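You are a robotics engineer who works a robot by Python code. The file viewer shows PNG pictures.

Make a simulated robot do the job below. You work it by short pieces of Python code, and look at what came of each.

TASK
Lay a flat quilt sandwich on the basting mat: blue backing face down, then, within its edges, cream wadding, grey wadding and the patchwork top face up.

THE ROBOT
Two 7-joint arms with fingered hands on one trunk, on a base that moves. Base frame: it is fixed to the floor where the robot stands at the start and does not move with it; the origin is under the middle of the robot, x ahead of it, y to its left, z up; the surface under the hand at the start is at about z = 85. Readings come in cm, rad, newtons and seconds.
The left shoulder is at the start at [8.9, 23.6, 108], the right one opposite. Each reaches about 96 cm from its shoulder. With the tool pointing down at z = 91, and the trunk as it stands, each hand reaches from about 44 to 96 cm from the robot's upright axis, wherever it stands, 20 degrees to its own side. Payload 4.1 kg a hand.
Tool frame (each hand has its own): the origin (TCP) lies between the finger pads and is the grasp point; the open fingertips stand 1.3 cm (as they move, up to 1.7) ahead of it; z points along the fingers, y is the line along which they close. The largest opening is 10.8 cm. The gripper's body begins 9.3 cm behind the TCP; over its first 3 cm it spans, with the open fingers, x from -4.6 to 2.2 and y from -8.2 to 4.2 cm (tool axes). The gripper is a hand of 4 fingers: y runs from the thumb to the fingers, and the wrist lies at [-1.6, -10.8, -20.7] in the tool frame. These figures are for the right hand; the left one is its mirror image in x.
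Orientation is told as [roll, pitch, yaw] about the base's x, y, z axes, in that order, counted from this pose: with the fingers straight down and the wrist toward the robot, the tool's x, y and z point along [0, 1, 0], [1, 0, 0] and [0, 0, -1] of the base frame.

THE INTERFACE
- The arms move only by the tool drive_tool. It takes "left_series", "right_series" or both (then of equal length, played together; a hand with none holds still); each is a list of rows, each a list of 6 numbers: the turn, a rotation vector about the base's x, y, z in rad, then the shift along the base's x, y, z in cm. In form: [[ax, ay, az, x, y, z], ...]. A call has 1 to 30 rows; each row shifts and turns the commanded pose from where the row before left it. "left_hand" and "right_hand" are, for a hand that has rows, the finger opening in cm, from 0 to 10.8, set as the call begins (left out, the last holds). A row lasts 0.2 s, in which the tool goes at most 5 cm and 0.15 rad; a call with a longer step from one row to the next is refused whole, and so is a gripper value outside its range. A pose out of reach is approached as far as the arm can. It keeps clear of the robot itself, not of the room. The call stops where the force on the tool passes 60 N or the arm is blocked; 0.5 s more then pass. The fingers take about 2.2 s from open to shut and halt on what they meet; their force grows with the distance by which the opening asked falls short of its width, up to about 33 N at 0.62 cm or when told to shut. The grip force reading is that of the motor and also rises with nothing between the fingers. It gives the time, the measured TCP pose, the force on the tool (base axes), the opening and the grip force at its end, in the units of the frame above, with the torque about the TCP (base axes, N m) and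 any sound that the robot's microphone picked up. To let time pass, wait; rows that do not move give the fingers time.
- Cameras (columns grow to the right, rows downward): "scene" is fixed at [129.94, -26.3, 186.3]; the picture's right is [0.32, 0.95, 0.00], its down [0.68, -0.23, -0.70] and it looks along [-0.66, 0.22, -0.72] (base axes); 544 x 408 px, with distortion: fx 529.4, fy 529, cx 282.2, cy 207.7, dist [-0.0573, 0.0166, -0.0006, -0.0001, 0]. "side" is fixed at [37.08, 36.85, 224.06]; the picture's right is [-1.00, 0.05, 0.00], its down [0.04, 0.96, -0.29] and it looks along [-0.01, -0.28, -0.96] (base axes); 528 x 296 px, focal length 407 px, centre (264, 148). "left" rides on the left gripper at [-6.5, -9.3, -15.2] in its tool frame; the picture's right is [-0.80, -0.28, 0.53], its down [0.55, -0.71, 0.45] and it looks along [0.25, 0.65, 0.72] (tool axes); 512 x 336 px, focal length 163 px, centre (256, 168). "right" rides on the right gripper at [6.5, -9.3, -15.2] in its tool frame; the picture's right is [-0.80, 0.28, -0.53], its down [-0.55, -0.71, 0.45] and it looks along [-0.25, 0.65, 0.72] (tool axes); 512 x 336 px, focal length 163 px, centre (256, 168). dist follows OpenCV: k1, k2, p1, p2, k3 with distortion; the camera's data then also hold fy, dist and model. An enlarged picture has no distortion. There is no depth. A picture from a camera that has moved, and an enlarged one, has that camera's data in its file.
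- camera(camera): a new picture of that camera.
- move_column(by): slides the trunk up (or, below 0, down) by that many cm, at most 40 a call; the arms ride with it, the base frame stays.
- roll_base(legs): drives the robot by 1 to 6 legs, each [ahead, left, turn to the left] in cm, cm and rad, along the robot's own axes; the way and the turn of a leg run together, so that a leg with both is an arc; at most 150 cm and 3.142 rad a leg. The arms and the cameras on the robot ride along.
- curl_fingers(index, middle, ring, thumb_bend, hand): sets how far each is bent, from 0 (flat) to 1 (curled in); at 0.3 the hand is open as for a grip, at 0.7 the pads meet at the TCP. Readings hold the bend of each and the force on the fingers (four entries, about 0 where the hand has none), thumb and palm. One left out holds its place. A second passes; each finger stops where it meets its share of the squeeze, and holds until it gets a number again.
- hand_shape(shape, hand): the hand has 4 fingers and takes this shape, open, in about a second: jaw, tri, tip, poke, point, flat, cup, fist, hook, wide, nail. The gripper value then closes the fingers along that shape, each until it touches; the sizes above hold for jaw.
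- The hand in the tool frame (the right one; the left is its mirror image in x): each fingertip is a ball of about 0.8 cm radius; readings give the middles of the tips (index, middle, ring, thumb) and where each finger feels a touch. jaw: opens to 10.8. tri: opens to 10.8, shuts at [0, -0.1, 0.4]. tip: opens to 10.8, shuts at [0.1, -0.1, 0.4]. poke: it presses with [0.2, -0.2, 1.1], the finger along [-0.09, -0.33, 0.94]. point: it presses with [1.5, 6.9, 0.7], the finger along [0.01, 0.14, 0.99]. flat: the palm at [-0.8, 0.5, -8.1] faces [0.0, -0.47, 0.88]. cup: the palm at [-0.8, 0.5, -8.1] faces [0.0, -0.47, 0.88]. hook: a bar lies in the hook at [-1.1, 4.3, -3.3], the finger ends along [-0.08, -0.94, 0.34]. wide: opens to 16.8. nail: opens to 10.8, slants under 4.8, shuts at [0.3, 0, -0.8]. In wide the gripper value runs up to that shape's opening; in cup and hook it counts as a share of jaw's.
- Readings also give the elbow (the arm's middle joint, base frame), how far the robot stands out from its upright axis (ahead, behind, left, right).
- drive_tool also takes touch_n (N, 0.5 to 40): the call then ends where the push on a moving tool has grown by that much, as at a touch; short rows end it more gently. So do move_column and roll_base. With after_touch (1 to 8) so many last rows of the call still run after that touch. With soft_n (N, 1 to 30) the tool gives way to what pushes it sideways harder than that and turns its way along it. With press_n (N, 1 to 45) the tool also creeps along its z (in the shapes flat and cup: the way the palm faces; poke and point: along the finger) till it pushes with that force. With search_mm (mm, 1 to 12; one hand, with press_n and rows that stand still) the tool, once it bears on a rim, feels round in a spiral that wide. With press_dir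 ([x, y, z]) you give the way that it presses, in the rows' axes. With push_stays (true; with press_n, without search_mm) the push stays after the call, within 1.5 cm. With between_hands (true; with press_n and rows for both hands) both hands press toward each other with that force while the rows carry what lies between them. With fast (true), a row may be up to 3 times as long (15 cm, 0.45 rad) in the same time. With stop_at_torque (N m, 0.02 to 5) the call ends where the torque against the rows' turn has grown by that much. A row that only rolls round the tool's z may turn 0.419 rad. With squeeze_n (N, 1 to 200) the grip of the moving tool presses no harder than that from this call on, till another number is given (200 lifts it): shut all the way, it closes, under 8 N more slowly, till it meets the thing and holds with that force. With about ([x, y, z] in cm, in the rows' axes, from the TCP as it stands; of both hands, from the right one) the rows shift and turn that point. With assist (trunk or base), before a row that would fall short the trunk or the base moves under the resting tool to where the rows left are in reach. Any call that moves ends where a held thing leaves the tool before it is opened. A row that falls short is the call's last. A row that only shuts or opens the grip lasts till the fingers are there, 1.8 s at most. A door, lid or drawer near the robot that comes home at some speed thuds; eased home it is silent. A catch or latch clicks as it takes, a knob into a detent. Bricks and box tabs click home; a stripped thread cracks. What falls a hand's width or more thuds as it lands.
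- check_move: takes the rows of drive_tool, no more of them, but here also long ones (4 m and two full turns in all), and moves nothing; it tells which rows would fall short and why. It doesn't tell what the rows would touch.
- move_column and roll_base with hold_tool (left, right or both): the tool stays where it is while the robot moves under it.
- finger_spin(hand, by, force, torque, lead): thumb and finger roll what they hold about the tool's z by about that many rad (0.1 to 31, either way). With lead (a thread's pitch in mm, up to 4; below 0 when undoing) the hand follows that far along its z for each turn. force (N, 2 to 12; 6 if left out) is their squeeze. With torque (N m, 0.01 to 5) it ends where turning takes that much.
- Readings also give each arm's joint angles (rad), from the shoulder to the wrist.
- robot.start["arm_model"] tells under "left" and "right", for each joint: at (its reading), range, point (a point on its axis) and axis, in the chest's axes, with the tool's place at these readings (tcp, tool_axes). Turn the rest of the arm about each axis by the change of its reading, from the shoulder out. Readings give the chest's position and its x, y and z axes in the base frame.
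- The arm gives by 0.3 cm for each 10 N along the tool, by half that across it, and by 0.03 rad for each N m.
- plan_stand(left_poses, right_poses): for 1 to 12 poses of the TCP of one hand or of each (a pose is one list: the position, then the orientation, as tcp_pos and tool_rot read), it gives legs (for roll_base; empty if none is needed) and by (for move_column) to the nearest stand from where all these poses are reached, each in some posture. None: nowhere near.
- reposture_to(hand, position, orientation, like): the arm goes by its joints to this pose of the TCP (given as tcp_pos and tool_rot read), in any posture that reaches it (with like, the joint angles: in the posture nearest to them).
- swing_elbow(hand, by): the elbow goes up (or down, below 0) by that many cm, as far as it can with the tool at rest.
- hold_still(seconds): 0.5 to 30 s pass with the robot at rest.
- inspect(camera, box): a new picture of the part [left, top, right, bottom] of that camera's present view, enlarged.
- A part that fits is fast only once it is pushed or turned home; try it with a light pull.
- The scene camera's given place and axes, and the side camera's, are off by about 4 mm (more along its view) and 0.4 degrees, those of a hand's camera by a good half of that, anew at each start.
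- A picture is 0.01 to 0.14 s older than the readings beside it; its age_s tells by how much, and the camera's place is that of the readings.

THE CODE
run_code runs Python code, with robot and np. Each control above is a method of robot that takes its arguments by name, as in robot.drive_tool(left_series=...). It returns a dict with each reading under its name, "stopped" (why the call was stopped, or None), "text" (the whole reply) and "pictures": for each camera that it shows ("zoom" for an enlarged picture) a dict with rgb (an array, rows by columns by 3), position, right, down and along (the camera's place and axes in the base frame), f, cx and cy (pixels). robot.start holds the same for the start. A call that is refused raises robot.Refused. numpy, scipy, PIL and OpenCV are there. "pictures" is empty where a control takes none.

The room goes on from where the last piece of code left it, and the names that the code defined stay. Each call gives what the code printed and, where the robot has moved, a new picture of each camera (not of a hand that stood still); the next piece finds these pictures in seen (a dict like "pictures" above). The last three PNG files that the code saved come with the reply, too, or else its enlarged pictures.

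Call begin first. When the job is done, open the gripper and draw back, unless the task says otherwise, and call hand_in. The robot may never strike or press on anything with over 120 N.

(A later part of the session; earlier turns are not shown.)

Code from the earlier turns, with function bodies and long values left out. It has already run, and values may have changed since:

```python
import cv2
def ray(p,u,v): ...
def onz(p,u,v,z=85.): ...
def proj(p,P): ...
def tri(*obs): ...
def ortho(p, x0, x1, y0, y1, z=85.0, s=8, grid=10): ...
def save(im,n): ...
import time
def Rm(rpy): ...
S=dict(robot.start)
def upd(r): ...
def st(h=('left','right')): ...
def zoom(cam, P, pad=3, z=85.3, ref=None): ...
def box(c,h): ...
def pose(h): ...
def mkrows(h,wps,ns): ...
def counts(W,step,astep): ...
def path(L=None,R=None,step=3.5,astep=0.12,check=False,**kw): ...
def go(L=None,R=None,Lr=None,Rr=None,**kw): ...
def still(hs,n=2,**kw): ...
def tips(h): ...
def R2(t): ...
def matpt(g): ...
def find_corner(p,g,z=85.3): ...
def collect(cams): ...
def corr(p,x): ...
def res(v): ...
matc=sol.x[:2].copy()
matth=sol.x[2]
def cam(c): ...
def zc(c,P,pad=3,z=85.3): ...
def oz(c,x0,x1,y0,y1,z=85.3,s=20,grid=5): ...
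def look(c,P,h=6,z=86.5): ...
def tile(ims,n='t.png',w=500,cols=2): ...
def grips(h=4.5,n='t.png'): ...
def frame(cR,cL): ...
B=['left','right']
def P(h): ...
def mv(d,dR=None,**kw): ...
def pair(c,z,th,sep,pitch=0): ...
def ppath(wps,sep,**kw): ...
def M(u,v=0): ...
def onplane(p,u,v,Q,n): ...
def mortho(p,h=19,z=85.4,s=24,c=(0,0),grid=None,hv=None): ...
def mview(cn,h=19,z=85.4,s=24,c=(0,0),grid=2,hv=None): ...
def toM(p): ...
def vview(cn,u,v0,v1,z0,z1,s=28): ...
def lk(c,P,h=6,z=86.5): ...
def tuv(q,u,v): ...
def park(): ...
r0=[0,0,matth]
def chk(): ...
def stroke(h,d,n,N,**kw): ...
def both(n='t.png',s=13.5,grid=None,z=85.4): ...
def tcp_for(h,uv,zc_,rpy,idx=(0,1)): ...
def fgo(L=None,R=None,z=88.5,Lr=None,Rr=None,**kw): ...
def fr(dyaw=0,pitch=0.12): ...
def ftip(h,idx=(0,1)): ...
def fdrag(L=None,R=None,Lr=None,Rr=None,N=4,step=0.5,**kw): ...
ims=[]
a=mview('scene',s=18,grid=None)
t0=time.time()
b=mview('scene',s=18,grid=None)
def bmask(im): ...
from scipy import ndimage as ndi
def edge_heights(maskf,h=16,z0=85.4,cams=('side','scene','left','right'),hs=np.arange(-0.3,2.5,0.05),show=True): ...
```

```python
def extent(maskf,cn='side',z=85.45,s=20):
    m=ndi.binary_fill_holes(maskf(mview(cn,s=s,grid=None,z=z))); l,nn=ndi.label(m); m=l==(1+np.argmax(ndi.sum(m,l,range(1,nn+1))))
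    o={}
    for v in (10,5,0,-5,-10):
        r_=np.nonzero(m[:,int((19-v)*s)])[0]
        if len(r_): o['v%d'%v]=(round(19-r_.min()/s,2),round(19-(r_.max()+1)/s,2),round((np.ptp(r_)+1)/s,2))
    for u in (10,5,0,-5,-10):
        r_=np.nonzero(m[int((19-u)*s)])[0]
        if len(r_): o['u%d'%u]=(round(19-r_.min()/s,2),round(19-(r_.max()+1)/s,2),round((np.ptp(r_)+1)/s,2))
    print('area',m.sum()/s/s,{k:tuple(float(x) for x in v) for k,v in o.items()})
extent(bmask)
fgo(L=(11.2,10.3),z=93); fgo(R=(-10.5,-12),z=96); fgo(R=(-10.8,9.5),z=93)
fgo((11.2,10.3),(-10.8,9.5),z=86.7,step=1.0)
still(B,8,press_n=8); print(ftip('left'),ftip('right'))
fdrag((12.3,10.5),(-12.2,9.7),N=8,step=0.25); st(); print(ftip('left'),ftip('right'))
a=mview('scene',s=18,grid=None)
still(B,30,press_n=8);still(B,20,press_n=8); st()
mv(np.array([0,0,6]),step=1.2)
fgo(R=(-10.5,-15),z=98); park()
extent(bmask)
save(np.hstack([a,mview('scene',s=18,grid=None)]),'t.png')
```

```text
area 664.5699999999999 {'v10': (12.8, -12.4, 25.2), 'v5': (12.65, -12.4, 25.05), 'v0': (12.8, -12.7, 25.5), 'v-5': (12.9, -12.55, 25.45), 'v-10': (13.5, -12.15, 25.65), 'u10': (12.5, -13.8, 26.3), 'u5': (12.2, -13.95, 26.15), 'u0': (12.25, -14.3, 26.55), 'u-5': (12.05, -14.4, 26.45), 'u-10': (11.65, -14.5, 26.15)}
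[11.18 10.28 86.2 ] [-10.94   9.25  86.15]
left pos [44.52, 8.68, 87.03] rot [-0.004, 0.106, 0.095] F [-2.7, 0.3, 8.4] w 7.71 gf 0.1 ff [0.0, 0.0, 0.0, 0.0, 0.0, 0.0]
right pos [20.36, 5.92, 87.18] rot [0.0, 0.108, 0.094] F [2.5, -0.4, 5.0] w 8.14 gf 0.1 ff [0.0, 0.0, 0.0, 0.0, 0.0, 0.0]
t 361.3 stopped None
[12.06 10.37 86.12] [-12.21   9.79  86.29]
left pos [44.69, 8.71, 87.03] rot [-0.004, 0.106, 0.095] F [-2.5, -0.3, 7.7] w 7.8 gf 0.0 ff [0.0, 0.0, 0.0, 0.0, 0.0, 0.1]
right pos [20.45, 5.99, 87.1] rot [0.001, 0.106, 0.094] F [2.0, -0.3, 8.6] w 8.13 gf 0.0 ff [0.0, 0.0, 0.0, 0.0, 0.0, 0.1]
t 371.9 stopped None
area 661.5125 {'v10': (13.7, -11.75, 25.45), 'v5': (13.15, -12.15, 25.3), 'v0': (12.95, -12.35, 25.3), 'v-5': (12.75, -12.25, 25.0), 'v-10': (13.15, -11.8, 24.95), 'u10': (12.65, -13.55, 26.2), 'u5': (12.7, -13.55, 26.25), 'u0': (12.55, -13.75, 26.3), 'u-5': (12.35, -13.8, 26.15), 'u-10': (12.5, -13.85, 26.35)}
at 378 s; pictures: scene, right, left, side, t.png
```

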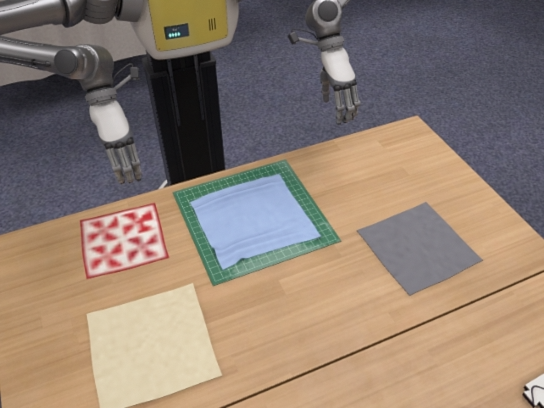

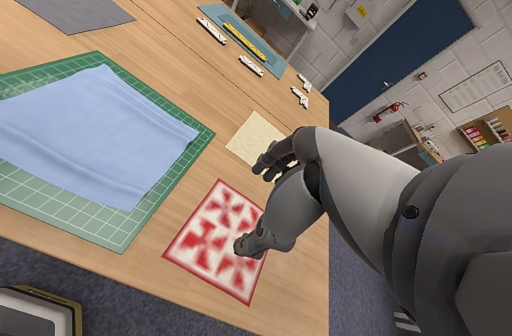

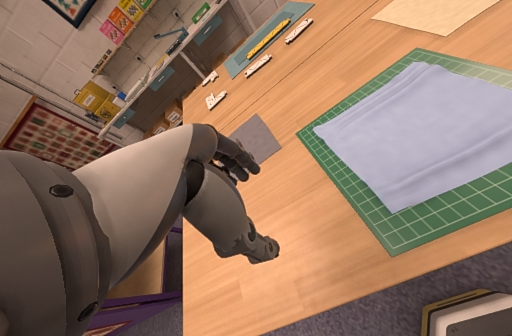

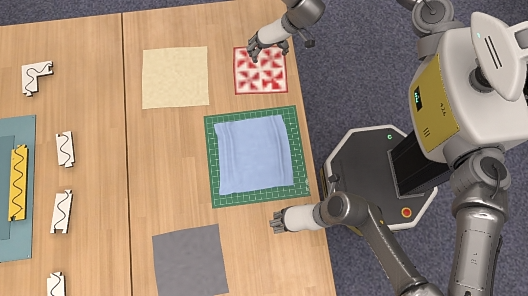

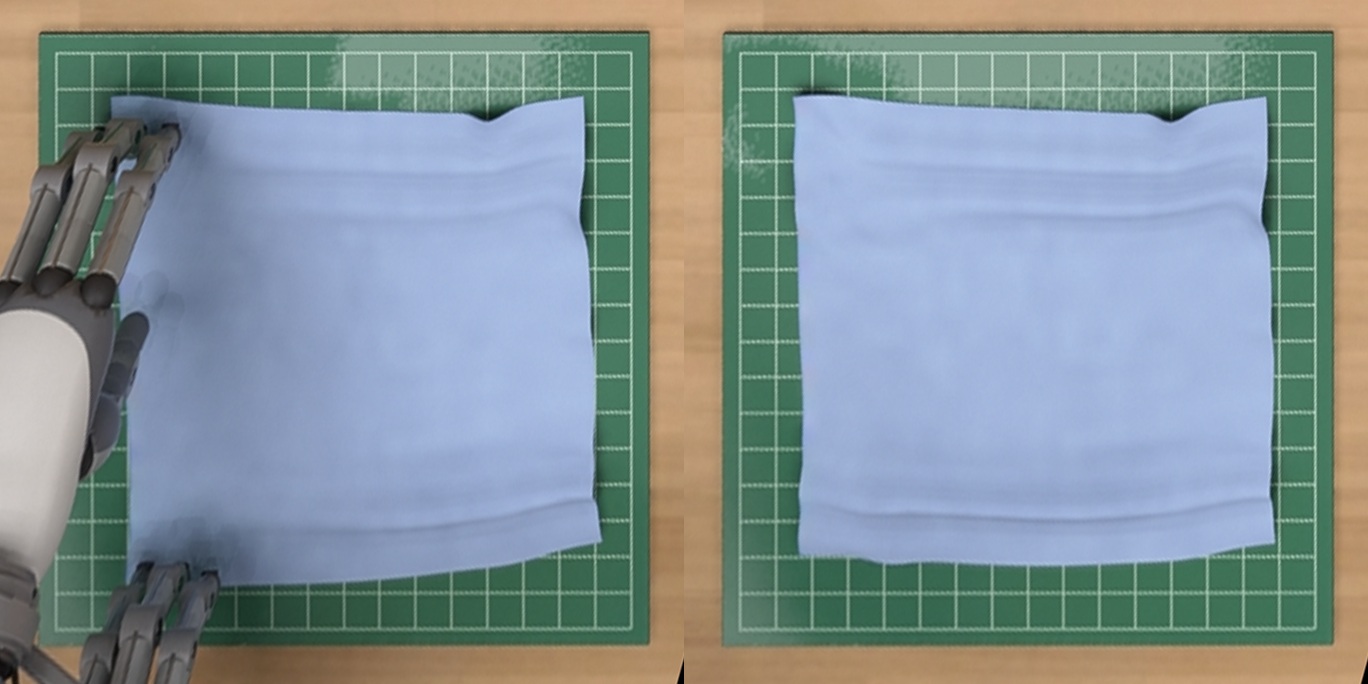

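```python
fgo(R=(11.4,-10.8),z=93); fgo(L=(-10.5,12),z=96); fgo(L=(-10.2,-11.2),z=93)
fgo((-10.2,-11.2),(11.4,-10.8),z=86.7,step=1.0)
still(B,8,press_n=5); print(ftip('left'),ftip('right'))
fdrag((-12.2,-11.4),(12.0,-10.9),N=5,step=0.25); st(); print(ftip('left'),ftip('right'))
ims=[mview('side',s=13,grid=None)]
def mf(): print([ (h,S.get(h+'_mean force')) for h in B])
still(B,5,press_n=5); mf()
for N in (3,2,1):
    still(B,8,press_n=N); mf(); print(ftip('left'),ftip('right'))
ims.append(mview('side',s=13,grid=None))
row=[0,0,0,0,0,0.03]
upd(robot.drive_tool(left_series=[row]*15,right_series=[row]*15)); print(ftip('left'),ftip('right'))
ims.append(mview('side',s=13,grid=None))
mv(np.array([0,0,6]),step=1.2)
fgo(L=(-10.5,15),z=98); park()
extent(bmask)
ims.append(mview('side',s=13,grid=None)); tile(ims,w=494)
```

```text
[-10.18 -11.26  86.13] [ 11.54 -11.04  86.3 ]
left pos [22.43, -14.93, 87.25] rot [-0.001, 0.112, 0.093] F [2.1, -0.1, 4.5] w 7.83 gf 0.0 ff [0.0, 0.1, 0.1, 0.0, 0.0, 0.1]
right pos [46.27, -12.28, 87.25] rot [-0.003, 0.113, 0.091] F [-1.8, -0.2, 3.4] w 8.11 gf 0.1 ff [0.0, 0.1, 0.1, 0.0, 0.1, 0.1]
t 391.0 stopped None
[-12.03 -11.15  86.24] [ 11.88 -10.82  86.32]
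[('left', [2.24, 0.22, 4.51]), ('right', [-1.69, -0.47, 5.22])]
[('left', [1.5, 0.32, 3.13]), ('right', [-1.75, -0.33, 3.65])]
[-12.29 -11.46  86.28] [ 12.02 -10.88  86.22]
[('left', [1.13, -0.39, 2.34]), ('right', [-0.98, -0.12, 2.48])]
[-12.32 -11.39  86.22] [ 12.06 -10.89  86.24]
[('left', [0.37, 0.17, 0.95]), ('right', [0.09, 0.0, 1.23])]
[-12.21 -11.36  86.2 ] [ 11.97 -10.95  86.25]
[-12.18 -11.34  86.65] [ 11.95 -10.76  86.66]
area 670.0175 {'v10': (13.05, -12.3, 25.35), 'v5': (12.55, -12.85, 25.4), 'v0': (12.4, -13.25, 25.65), 'v-5': (12.25, -13.35, 25.6), 'v-10': (12.45, -13.25, 25.7), 'u10': (12.25, -14.05, 26.3), 'u5': (12.15, -13.95, 26.1), 'u0': (12.15, -14.1, 26.25), 'u-5': (12.05, -14.05, 26.1), 'u-10': (12.25, -14.05, 26.3)}
at 409 s; pictures: scene, right, side, t.png
```

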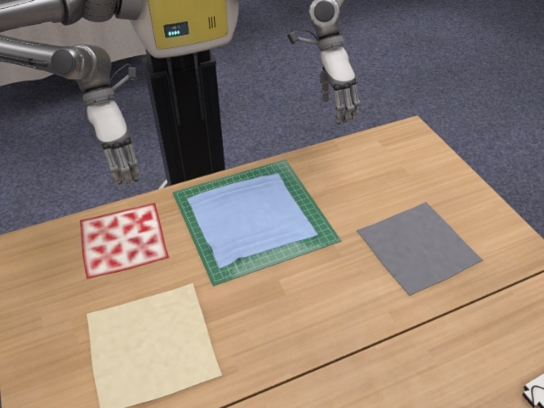

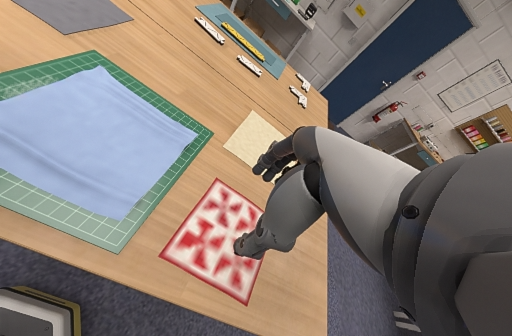

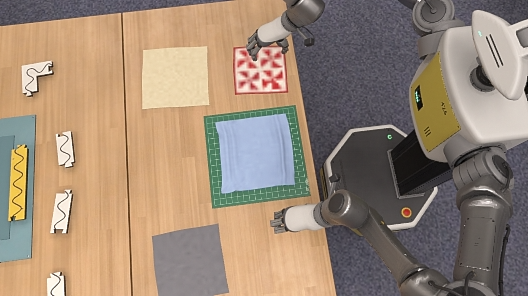

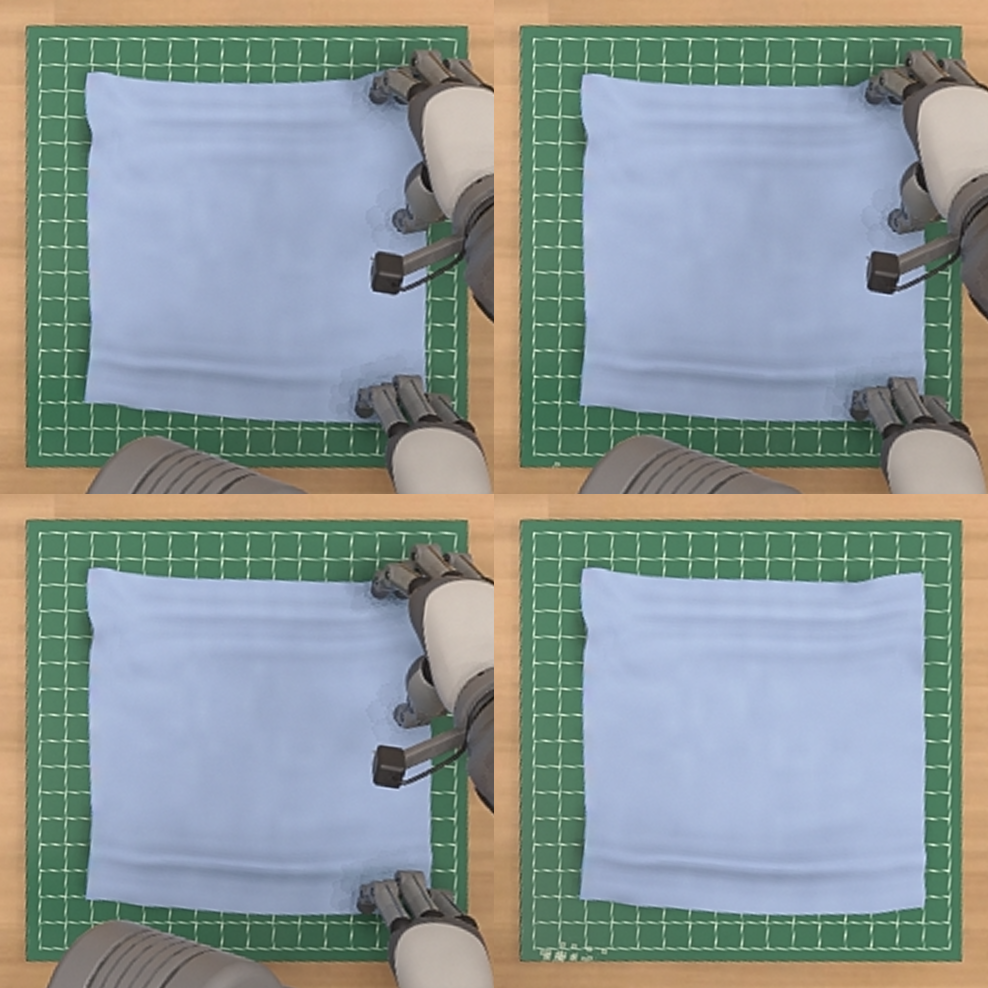

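```python
fgo((0,10.0),(0,-11.9),z=92); fgo((0,10.0),(0,-11.9),z=86.7,step=1.0)
still(B,10,press_n=13); print(ftip('left'),ftip('right'))
ims=[]
def mf(): print([ (h,S.get(h+'_mean force')) for h in B],ftip('left'),ftip('right'))
for d in (0.7,1.4):
    fdrag((0,10.0+d),(0,-11.9-d),N=13,step=0.15); still(B,4,press_n=13); mf(); ims.append(mview('scene',s=13,grid=None))
still(B,15,press_n=13); mf()
fdrag((0,10.6),(0,-12.5),N=13,step=0.1); still(B,4,press_n=13); mf()
for N in (6,3,1.5): still(B,7,press_n=N)
mf()
row=[0,0,0,0,0,0.04]; upd(robot.drive_tool(left_series=[row]*12,right_series=[row]*12))
mv(np.array([0,0,6]),step=1.2); park(); extent(bmask)
ims+=[mview('scene',s=13,grid=None),mview('side',s=13,grid=None)]; tile(ims,w=494)
```

```text
[-0.12  9.89 86.06] [-2.000e-02 -1.178e+01  8.625e+01]
[('left', [-0.7, -4.92, 12.64]), ('right', [-0.91, 4.63, 13.39])] [-8.000e-02  1.048e+01  8.632e+01] [ 3.000e-02 -1.245e+01  8.621e+01]
[('left', [1.07, -11.33, 13.38]), ('right', [-0.52, 9.31, 13.55])] [ 0.12 11.28 86.24] [ -0.16 -12.94  86.2 ]
[('left', [0.97, -9.25, 13.12]), ('right', [0.05, 9.91, 12.53])] [5.000e-02 1.137e+01 8.626e+01] [ 2.000e-02 -1.302e+01  8.608e+01]
[('left', [0.0, 0.75, 13.94]), ('right', [1.59, 1.49, 12.66])] [ 0.22 11.01 86.18] [-5.000e-02 -1.308e+01  8.614e+01]
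[('left', [0.23, -1.03, 1.68]), ('right', [0.07, 0.72, 1.93])] [-7.000e-02  1.090e+01  8.646e+01] [ -0.12 -13.15  86.31]
area 659.3175 {'v10': (13.3, -11.85, 25.15), 'v5': (12.7, -12.2, 24.9), 'v0': (12.6, -12.4, 25.0), 'v-5': (12.4, -12.3, 24.7), 'v-10': (12.5, -12.05, 24.55), 'u10': (12.1, -14.4, 26.5), 'u5': (12.1, -14.4, 26.5), 'u0': (12.45, -14.65, 27.1), 'u-5': (12.2, -14.3, 26.5), 'u-10': (12.25, -14.05, 26.3)}
at 441 s; pictures: scene, side, t.png
```

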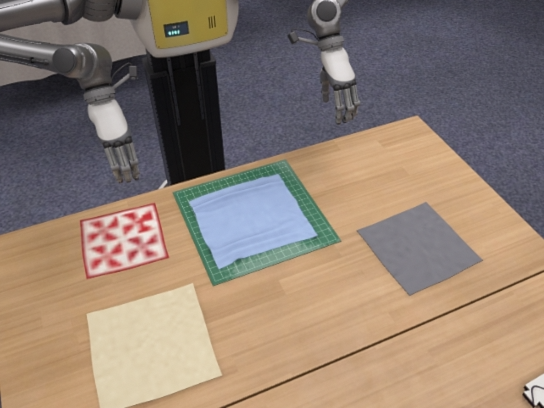

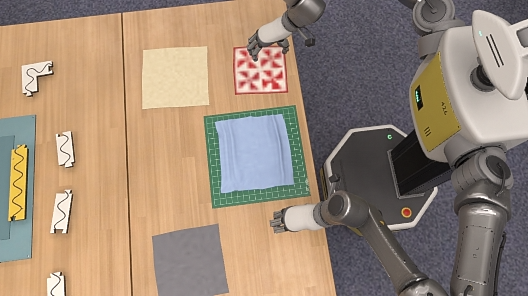

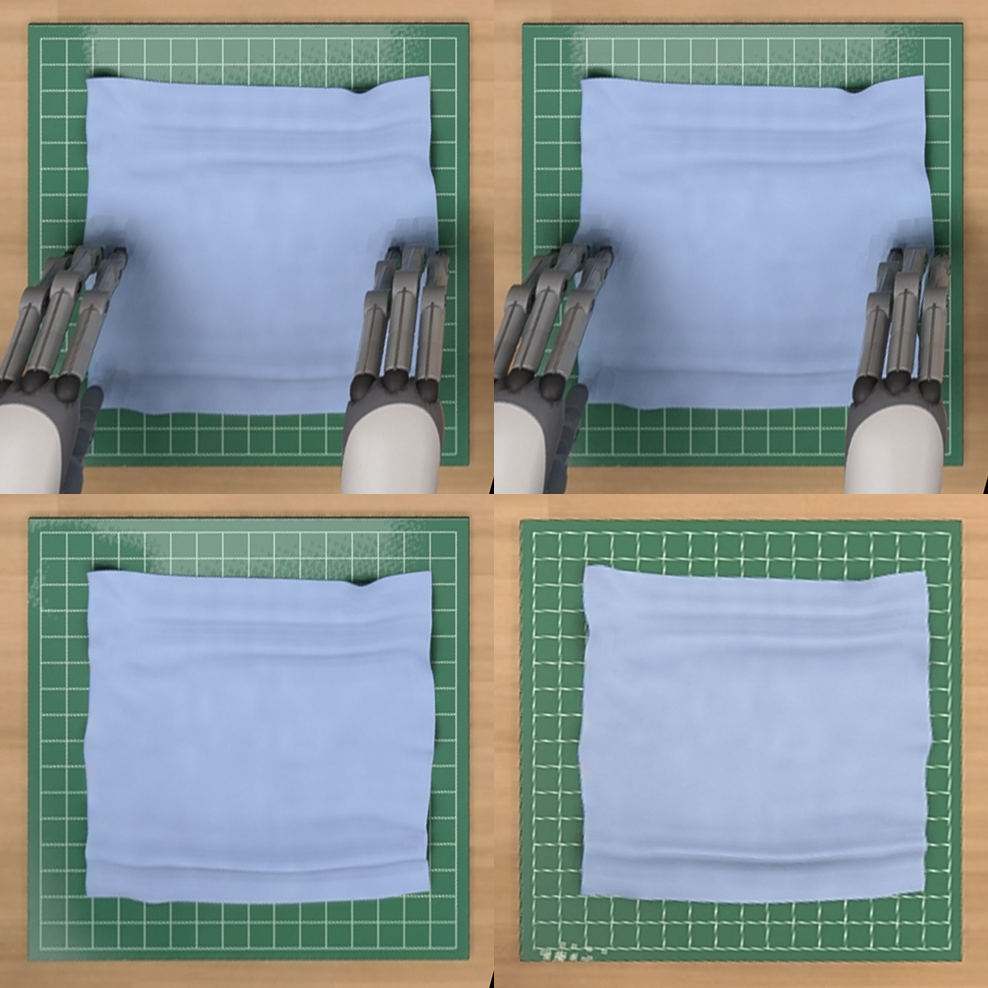

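```python
def ease_lift():
    for N in (6,3,1.5): still(B,6,press_n=N)
    row=[0,0,0,0,0,0.05]; upd(robot.drive_tool(left_series=[row]*10,right_series=[row]*10))
    mv(np.array([0,0,6]),step=1.2)
def ustretch(v,ufar,unear,farhand,ds=(1.0,1.5,2.0),N=13,back=0.7,vn=None):
    vn=v if vn is None else vn
    def LR(d): 
        a,b=(ufar+d,v),(unear-d,vn)
        return (a,b) if farhand=='left' else (b,a)
    L_,R_=LR(0)
    if farhand=='left': fgo(L=L_,z=93); fgo(R=(unear,-14),z=96); fgo(R=R_,z=93)
    else: fgo(R=R_,z=93); fgo(L=(unear,14),z=96); fgo(L=L_,z=93)
    fgo(L_,R_,z=86.8,step=1.0)
    still(B,10,press_n=N); mf(); ims=[]
    for d in ds:
        fdrag(*LR(d),N=N,step=0.15); still(B,4,press_n=N); mf(); ims.append(mview('side',s=13,grid=None))
    still(B,10,press_n=N)
    fdrag(*LR(ds[-1]-back),N=N,step=0.1); still(B,4,press_n=N); mf()
    ease_lift()
    if farhand=='left': fgo(R=(unear,-15),z=98)
    else: fgo(L=(unear,15),z=98)
    park(); extent(bmask); ims.append(mview('side',s=13,grid=None)); tile(ims,w=494)
ustretch(-1,10.7,-10.5,'right')
```

```text
[('left', [0.58, 1.44, 10.66]), ('right', [0.4, -1.06, 10.63])] [-10.53  -1.16  86.16] [10.73 -0.94 86.22]
[('left', [2.7, -0.51, 12.07]), ('right', [-3.03, 0.55, 14.23])] [-11.31  -1.09  86.18] [11.76 -0.88 86.29]
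[('left', [4.86, -0.15, 12.74]), ('right', [-4.09, 1.21, 13.75])] [-11.93  -0.97  86.2 ] [12.02 -0.95 86.19]
[('left', [7.85, 1.32, 11.57]), ('right', [-7.91, 0.67, 13.91])] [-12.22  -1.03  86.16] [12.62 -1.2  86.24]
[('left', [2.18, 0.73, 12.89]), ('right', [1.75, 0.18, 12.42])] [-12.21  -1.1   86.18] [12.27 -0.97 86.21]
area 671.5975000000001 {'v10': (13.25, -12.45, 25.7), 'v5': (12.7, -13.15, 25.85), 'v0': (12.65, -13.55, 26.2), 'v-5': (12.7, -13.0, 25.7), 'v-10': (12.55, -12.85, 25.4), 'u10': (11.85, -14.25, 26.1), 'u5': (11.8, -14.2, 26.0), 'u0': (12.15, -14.35, 26.5), 'u-5': (12.05, -13.9, 25.95), 'u-10': (12.25, -13.7, 25.95)}
at 480 s; pictures: scene, side, t.png
```

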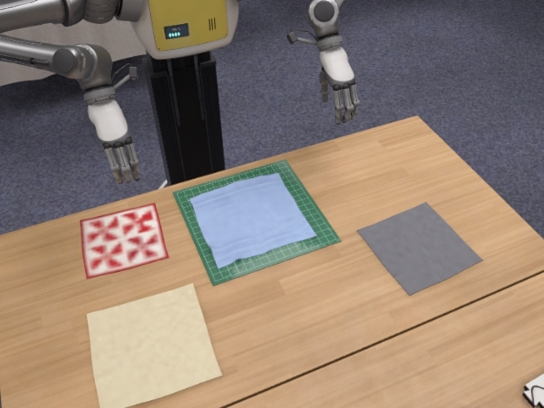

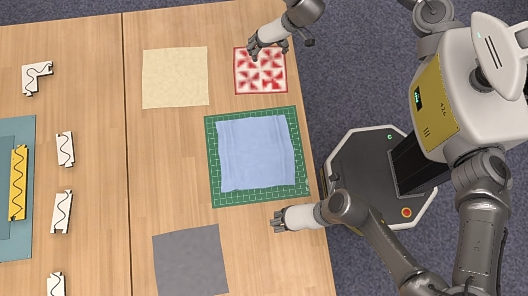

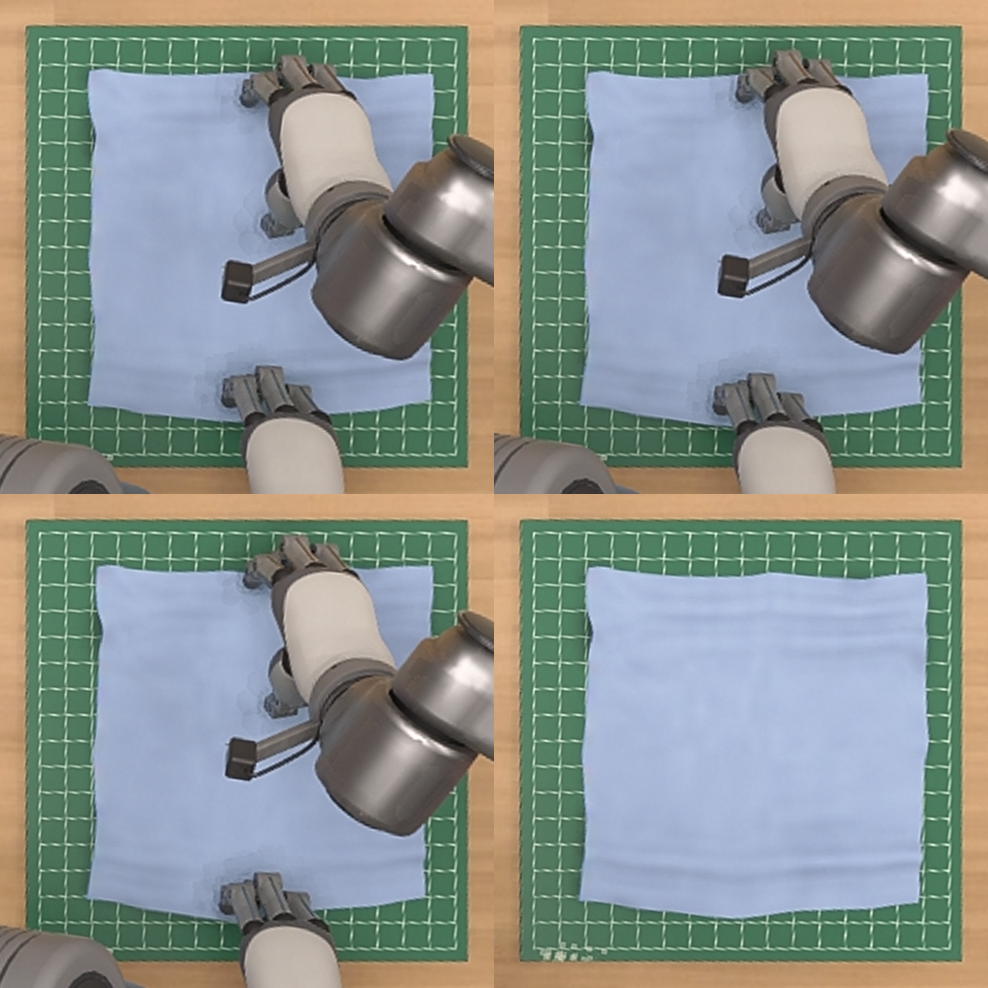

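```python
ustretch(-11.6,11.1,-11.2,'right',ds=(0.9,1.5),back=0.4,N=11,vn=-11.3)
ustretch(9.6,11.6,-10.9,'left',ds=(0.9,1.5),back=0.4,N=11,vn=9.8)
both(s=18)
```

```text
[('left', [0.21, 0.61, 8.55]), ('right', [0.75, -0.89, 8.45])] [-11.18 -10.99  86.2 ] [ 11.08 -11.48  86.18]
[('left', [2.92, 0.23, 9.58]), ('right', [-3.13, -0.27, 11.54])] [-12.03 -11.11  86.32] [ 11.91 -11.53  86.2 ]
[('left', [6.14, 1.26, 9.4]), ('right', [-6.82, -0.3, 12.22])] [-12.55 -11.35  86.15] [ 12.57 -11.69  86.16]
[('left', [5.35, -1.79, 11.21]), ('right', [-3.01, -0.99, 11.39])] [-12.35 -11.51  86.24] [ 12.37 -11.7   86.22]
area 654.4075 {'v10': (13.3, -10.1, 23.4), 'v5': (12.65, -12.85, 25.5), 'v0': (12.6, -13.15, 25.75), 'v-5': (12.85, -12.65, 25.5), 'v-10': (12.8, -12.45, 25.25), 'u10': (11.6, -14.5, 26.1), 'u5': (11.5, -14.5, 26.0), 'u0': (11.75, -14.7, 26.45), 'u-5': (11.55, -14.7, 26.25), 'u-10': (11.55, -14.65, 26.2)}
[('left', [0.42, 1.18, 8.94]), ('right', [0.74, -0.66, 8.41])] [11.63  9.29 86.29] [-11.05   9.93  86.14]
[('left', [-3.25, -0.95, 11.51]), ('right', [2.71, 0.16, 9.8])] [12.39  9.41 86.08] [-11.6    9.83  86.18]
[('left', [-6.02, -0.89, 11.99]), ('right', [4.01, 0.1, 9.55])] [13.21  9.7  86.22] [-12.64   9.66  86.14]
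[('left', [2.61, -0.06, 10.08]), ('right', [-3.1, -1.77, 12.15])] [12.78  9.78 86.24] [-12.16   9.72  86.12]
area 661.6850000000001 {'v10': (14.15, -11.25, 25.4), 'v5': (13.4, -11.8, 25.2), 'v0': (13.25, -12.2, 25.45), 'v-5': (13.25, -11.9, 25.15), 'v-10': (13.2, -11.85, 25.05), 'u10': (11.9, -14.15, 26.05), 'u5': (12.05, -14.1, 26.15), 'u0': (11.95, -14.2, 26.15), 'u-5': (11.9, -14.1, 26.0), 'u-10': (12.35, -14.0, 26.35)}
at 553 s; pictures: scene, right, left, side, t.png
```

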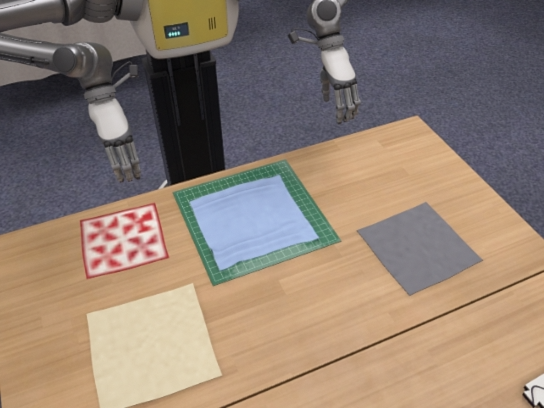

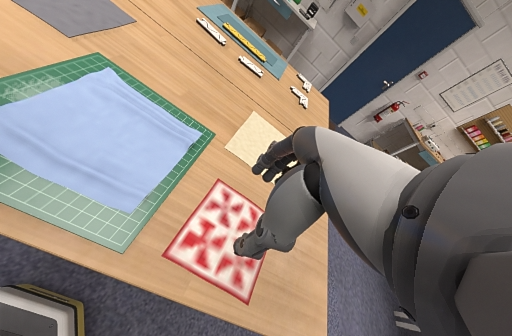

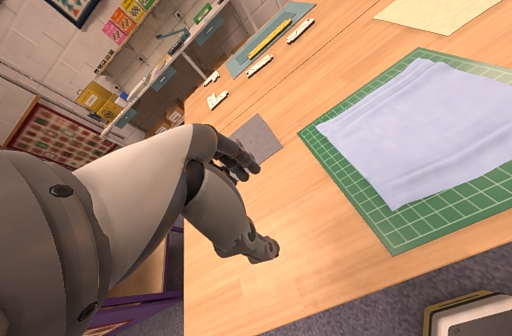

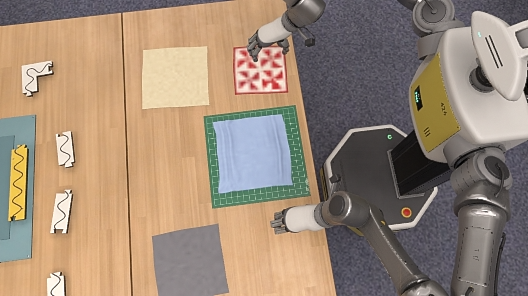

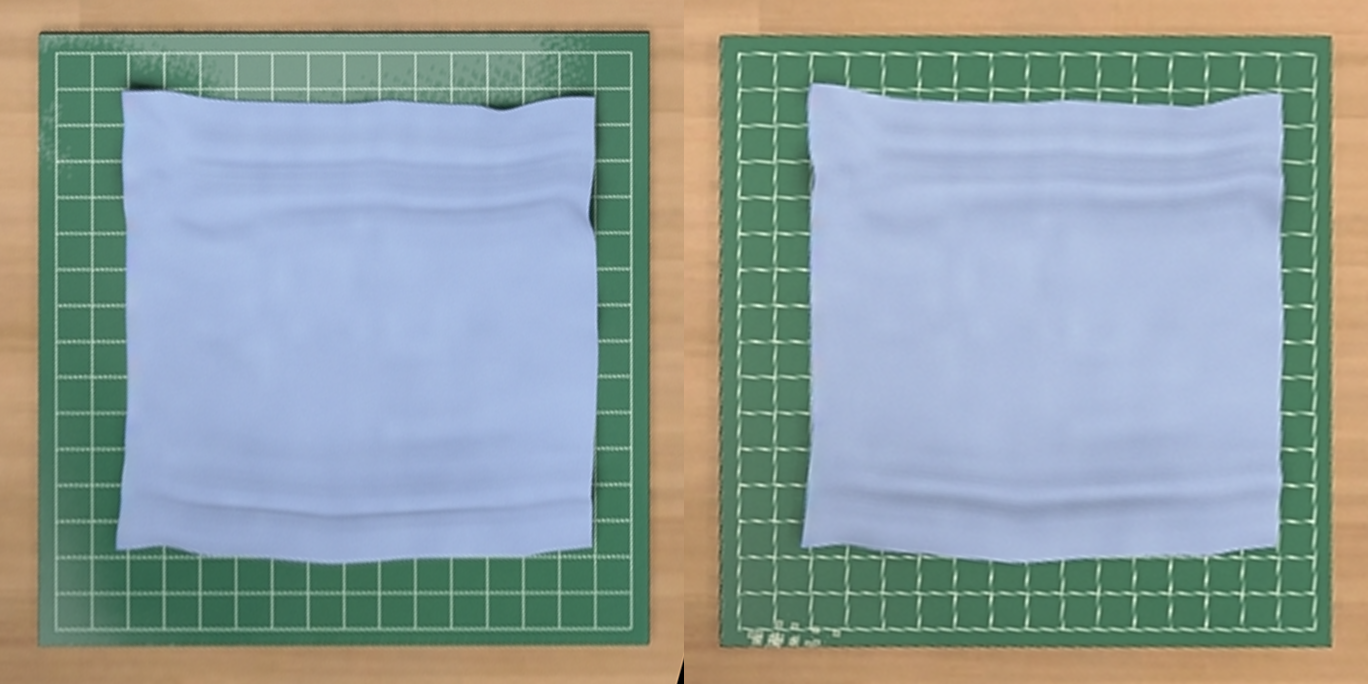

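```python
def ease_lift(Ns=(2,1.2)):
    for N in Ns: still(B,6,press_n=N)
    row=[0,0,0,0,0,0.03]; upd(robot.drive_tool(left_series=[row]*12,right_series=[row]*12))
    mv(np.array([0,0,6]),step=1.2)
ustretch(4.0,12.2,-10.8,'left',ds=(1.0,),back=0.2,N=4)
ustretch(-6.5,12.0,-11.0,'right',ds=(0.9,),back=0.2,N=4)
both(s=18)
```

```text
[('left', [0.07, -0.07, 3.01]), ('right', [-0.13, 0.06, 2.44])] [12.18  3.98 86.34] [-11.1    4.18  86.32]
[('left', [-1.17, -0.15, 3.95]), ('right', [0.82, 0.47, 3.3])] [13.21  3.96 86.17] [-11.66   3.78  86.19]
[('left', [0.61, 0.44, 3.95]), ('right', [-0.52, -1.06, 4.34])] [13.07  4.01 86.3 ] [-11.57   4.02  86.25]
area 672.8875 {'v10': (14.45, -11.3, 25.75), 'v5': (13.95, -12.0, 25.95), 'v0': (13.8, -12.4, 26.2), 'v-5': (13.6, -12.05, 25.65), 'v-10': (13.45, -11.8, 25.25), 'u10': (12.0, -14.05, 26.05), 'u5': (12.1, -13.95, 26.05), 'u0': (12.0, -14.1, 26.1), 'u-5': (11.85, -14.05, 25.9), 'u-10': (12.3, -14.0, 26.3)}
[('left', [-0.04, 0.62, 2.37]), ('right', [0.52, 0.07, 2.97])] [-11.02  -6.72  86.24] [11.69 -6.31 86.24]
[('left', [2.09, -0.25, 4.76]), ('right', [-2.11, 0.09, 4.62])] [-11.71  -6.47  86.28] [12.88 -6.69 86.28]
[('left', [0.11, 0.31, 4.2]), ('right', [-0.12, -1.07, 4.22])] [-11.77  -6.51  86.26] [12.86 -6.44 86.25]
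area 662.6949999999999 {'v10': (15.0, -9.6, 24.6), 'v5': (14.3, -11.4, 25.7), 'v0': (14.1, -11.95, 26.05), 'v-5': (14.05, -11.85, 25.9), 'v-10': (13.85, -11.7, 25.55), 'u10': (11.6, -13.65, 25.25), 'u5': (11.9, -14.2, 26.1), 'u0': (11.9, -14.2, 26.1), 'u-5': (11.95, -13.95, 25.9), 'u-10': (8.1, -13.75, 21.85)}
at 616 s; pictures: scene, right, left, side, t.png
```

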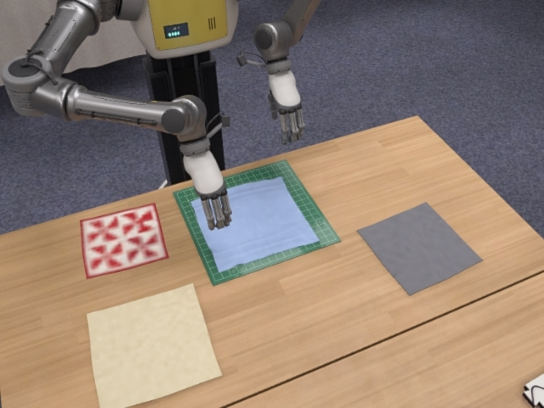

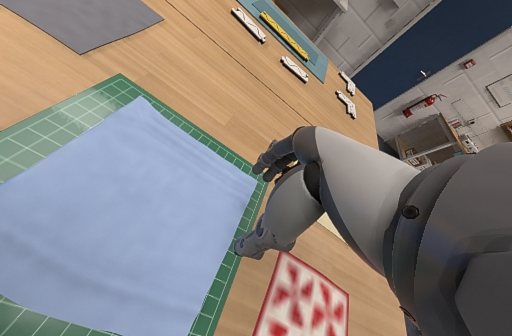

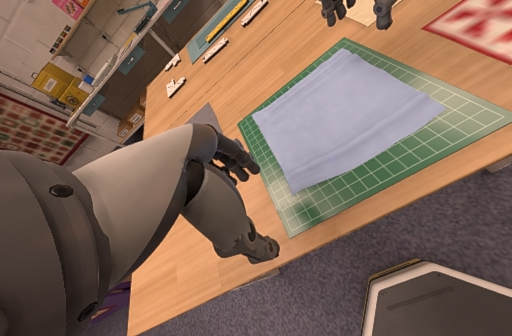

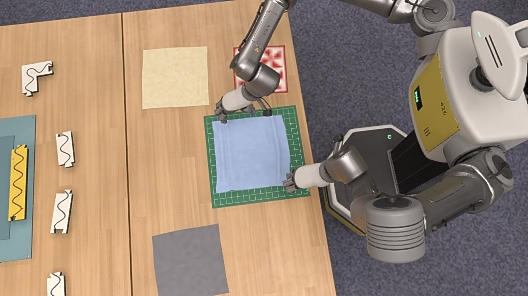

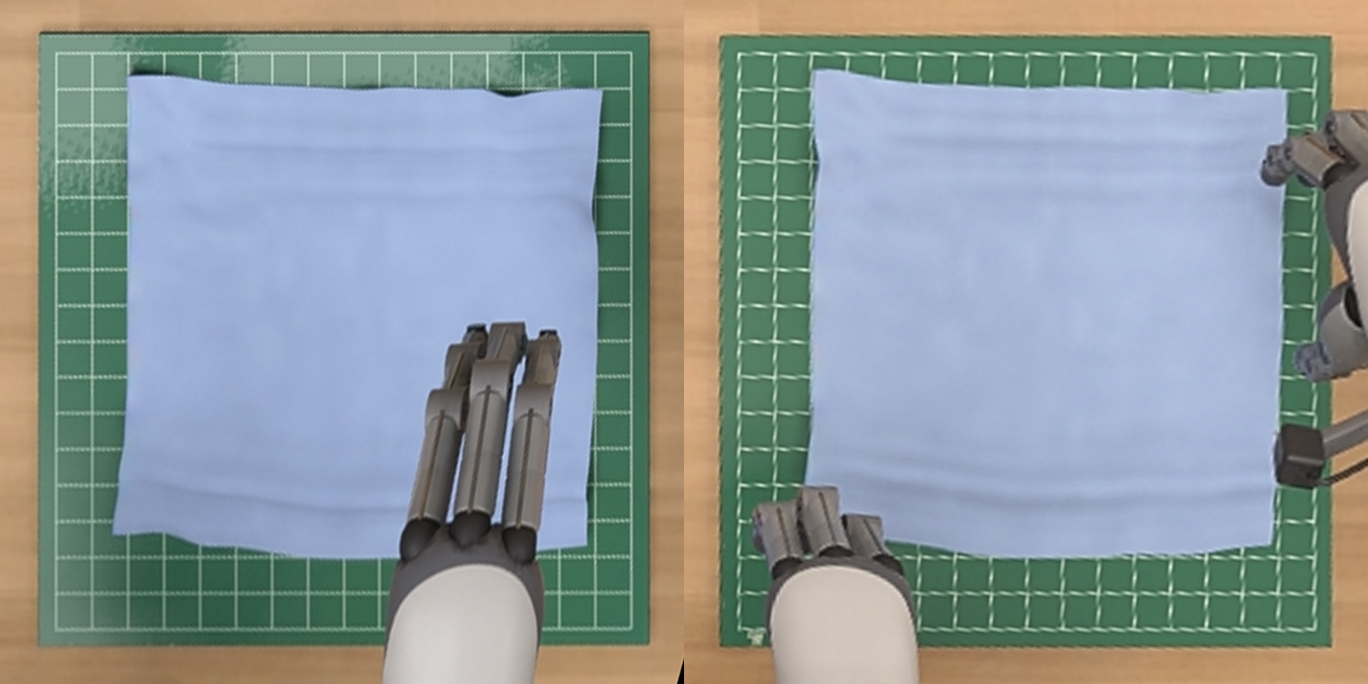

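```python
print(S['text'])
path(L=[([*M(-8,26),106],r0)],R=[([*M(-8,-27),106],r0)],check=True)
```

```text
time_s: 615.6
left_tcp_pos: [22.75, 10.4, 99.24]
left_tool_rot: [0.002, 0.109, 0.092]
left_contact_force: [-0.7, 0.1, 0.0]
left_torque: [-0.01, 0.03, 0.01]
left_width: 7.75
left_gripper_force: 0.1
left_shape: jaw
left_bend: [0.41, 0.41, 0.4, 0.42]
left_finger forces: [0.0, 0.1, 0.0, 0.1, 0.1, 0.0]
left_fingertips: [[-0.8, 4.78, 0.37], [0.95, 4.78, 0.39], [2.85, 4.86, 0.01], [0.43, -4.78, 0.16]]
left_joint angles: [2.162, 0.78, -2.56, 2.52, 0.494, -0.862, 2.562]
left_elbow: [12.65, 30.63, 149.28]
left hand out of reach, approached as far as the arm can: row 2 (row 2: joint 3, 4 at its end (1 is at the shoulder); short by 1.1 cm and 0.017 rad)
right_tcp_pos: [43.57, -12.6, 96.46]
right_tool_rot: [0.0, 0.093, 0.095]
right_contact_force: [-0.5, 0.6, -0.7]
right_torque: [0.02, -0.01, -0.02]
right_width: 8.04
right_gripper_force: 0.1
right_shape: jaw
right_bend: [0.41, 0.4, 0.41, 0.39]
right_finger forces: [0.1, 0.0, 0.1, 0.0, 0.0, 0.0]
right_fingertips: [[0.9, 4.82, 0.42], [-0.93, 4.69, 0.42], [-2.7, 4.83, 0.02], [-0.54, -4.8, 0.31]]
right_joint angles: [1.306, 0.871, -1.257, 1.632, -2.122, 1.215, -2.026]
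right_elbow: [21.78, -45.34, 124.24]
left joints allow a turn about the tool's z of: [6.283, -2.269]
right joints allow a turn about the tool's z of: [6.283, -0.524]
trunk travel left (down, up): [-75.5, 18.5]
robot x, y, heading: [-23.37, -5.75, 0.085]
stands out: [74.4, 28.9, 40.2, 50.4]
chest position: [-23.19, -5.86, 124.75]
chest axes: [[0.9965, 0.0839, -0.0038], [-0.0839, 0.9965, 0.0008], [0.0039, -0.0005, 1.0]]
every row is in reach
left fingertips at the last pose, as now bent (base frame): [[32.4, 22.5, 105.6], [32.4, 24.4, 105.6], [32.2, 26.2, 106.0], [22.8, 23.0, 105.8]]
right fingertips at the last pose, as now bent (base frame): [[37.3, -28.6, 105.5], [37.4, -30.5, 105.5], [37.6, -32.2, 105.9], [27.9, -30.9, 105.6]]
at 616 s; pictures: scene, side
```

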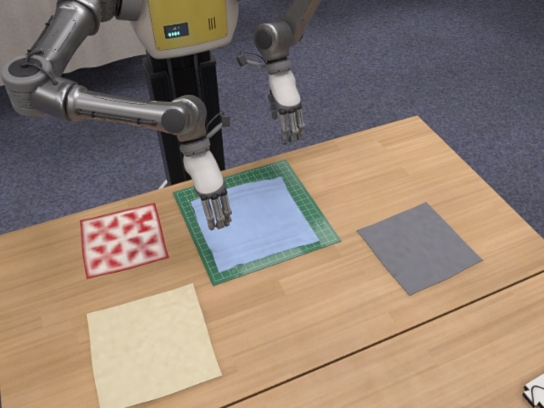

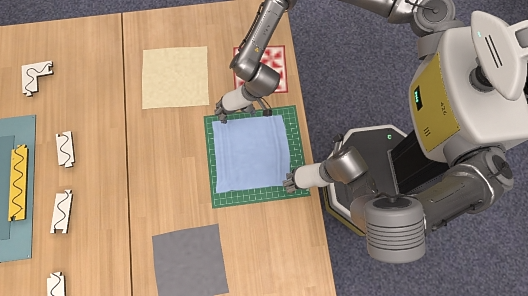

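```python
_path=path
def path(*a,**k):
    r=_path(*a,**k)
    if r is not None and 'out of reach' in r['text']:
        raise RuntimeError([l for l in r['text'].split('\n') if 'out of reach' in l])
    return r
go(L=[*M(0,24),108],Lr=r0)
go(R=[*M(-2,-27),106],Rr=r0)
print(S['left_joint angles'],S['left_elbow'])
r=upd(robot.reposture_to(hand='left',position=[float(x) for x in [*M(0,26),108]],orientation=[0,0,float(matth)],like=[1.107,1.265,-0.358,2.0,1.381,-1.5,1.098]))
print(S['left_joint angles'],S['left_elbow'],S['right_joint angles'],S['right_elbow']); st(); extent(bmask)
```

```text
[1.986, 1.241, -2.183, 2.264, 0.874, -0.859, 1.737] [4.58, 45.18, 144.35]
[0.976, 1.168, -0.859, 2.258, 0.904, -1.484, 1.243] [3.65, 50.76, 121.19] [1.264, 1.403, -1.168, 1.96, -1.97, 1.098, -2.178] [9.72, -59.64, 131.3]
left pos [35.64, 23.53, 107.94] rot [-0.001, 0.002, 0.088] F [0.2, -0.1, 0.6] w 7.75 gf 0.2 ff [0.1, 0.0, 0.0, 0.0, 0.0, 0.0]
right pos [38.53, -29.25, 105.87] rot [-0.001, -0.004, 0.096] F [-0.9, 0.3, -0.1] w 8.03 gf 0.1 ff [0.0, 0.0, 0.1, 0.0, 0.1, 0.1]
t 621.8 stopped None
area 671.4375 {'v10': (15.0, -10.5, 25.5), 'v5': (14.3, -11.4, 25.7), 'v0': (14.1, -11.95, 26.05), 'v-5': (14.05, -11.85, 25.9), 'v-10': (13.85, -11.7, 25.55), 'u10': (11.6, -14.3, 25.9), 'u5': (11.9, -14.2, 26.1), 'u0': (11.9, -14.2, 26.1), 'u-5': (11.95, -13.9, 25.85), 'u-10': (12.65, -13.75, 26.4)}
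at 622 s; pictures: scene, right, left, side, 700_zoom.png
```

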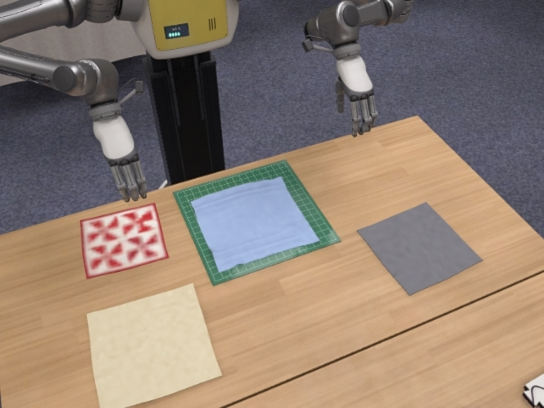

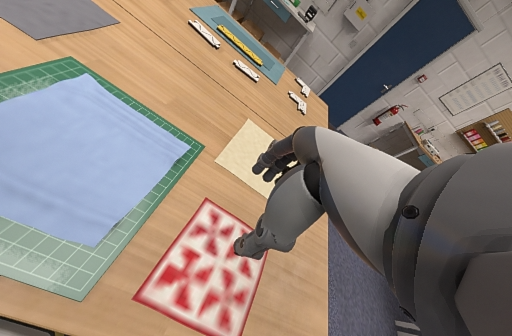

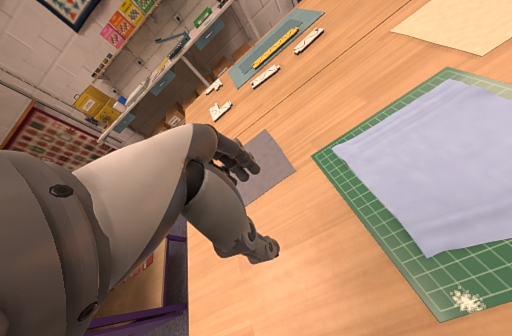

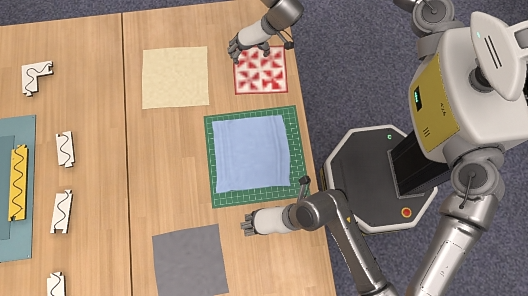

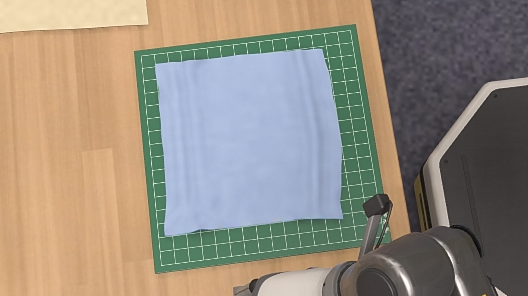

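```python
def vstretch(u,vl,vr,d=0.6,N=3,back=0.15,z=86.8):
    fgo((u,vl),(u,vr),z=90); fgo((u,vl),(u,vr),z=z,step=1.0)
    still(B,9,press_n=N)
    fdrag((u,vl+d),(u,vr-d),N=N,step=0.12); still(B,4,press_n=N); mf()
    fdrag((u,vl+d-back),(u,vr-d+back),N=N,step=0.1)
    ease_lift()
def park(): go(L=[*M(0,27),106],R=[*M(0,-28),106],Lr=r0,Rr=r0)
vstretch(11.5,9.7,-12.4); park(); extent(bmask)
vstretch(3.5,10.0,-12.4); park(); extent(bmask)
vstretch(-5,10.1,-12.1); park(); extent(bmask)
both(s=18)
```

```text
[('left', [-0.49, -0.6, 3.24]), ('right', [-0.46, 1.6, 2.42])] [11.68 10.28 86.38] [ 11.48 -12.9   86.22]
area 672.27 {'v10': (15.4, -10.25, 25.65), 'v5': (14.65, -11.1, 25.75), 'v0': (14.4, -11.55, 25.95), 'v-5': (14.2, -11.4, 25.6), 'v-10': (14.1, -11.2, 25.3), 'u10': (11.9, -14.55, 26.45), 'u5': (12.15, -14.2, 26.35), 'u0': (12.1, -14.1, 26.2), 'u-5': (12.15, -13.8, 25.95), 'u-10': (12.8, -13.55, 26.35)}
[('left', [-0.41, -0.99, 3.26]), ('right', [0.41, 1.43, 2.73])] [ 3.32 10.75 86.11] [  3.53 -12.96  86.32]
area 668.4425 {'v10': (15.55, -9.9, 25.45), 'v5': (14.7, -10.7, 25.4), 'v0': (14.45, -11.15, 25.6), 'v-5': (14.3, -10.95, 25.25), 'v-10': (14.2, -10.75, 24.95), 'u10': (11.6, -14.85, 26.45), 'u5': (12.05, -14.6, 26.65), 'u0': (12.15, -14.4, 26.55), 'u-5': (12.1, -14.05, 26.15), 'u-10': (12.5, -13.7, 26.2)}
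[('left', [-0.72, -0.78, 3.22]), ('right', [-1.05, 0.57, 3.43])] [-4.94 10.82 86.28] [ -4.79 -12.6   86.26]
area 664.2025 {'v10': (15.65, -9.8, 25.45), 'v5': (14.8, -10.4, 25.2), 'v0': (14.5, -10.75, 25.25), 'v-5': (14.3, -10.6, 24.9), 'v-10': (14.25, -10.5, 24.75), 'u10': (11.55, -14.85, 26.4), 'u5': (12.0, -14.6, 26.6), 'u0': (12.15, -14.45, 26.6), 'u-5': (12.3, -14.25, 26.55), 'u-10': (8.7, -13.7, 22.4)}
at 683 s; pictures: scene, right, left, side, t.png
```

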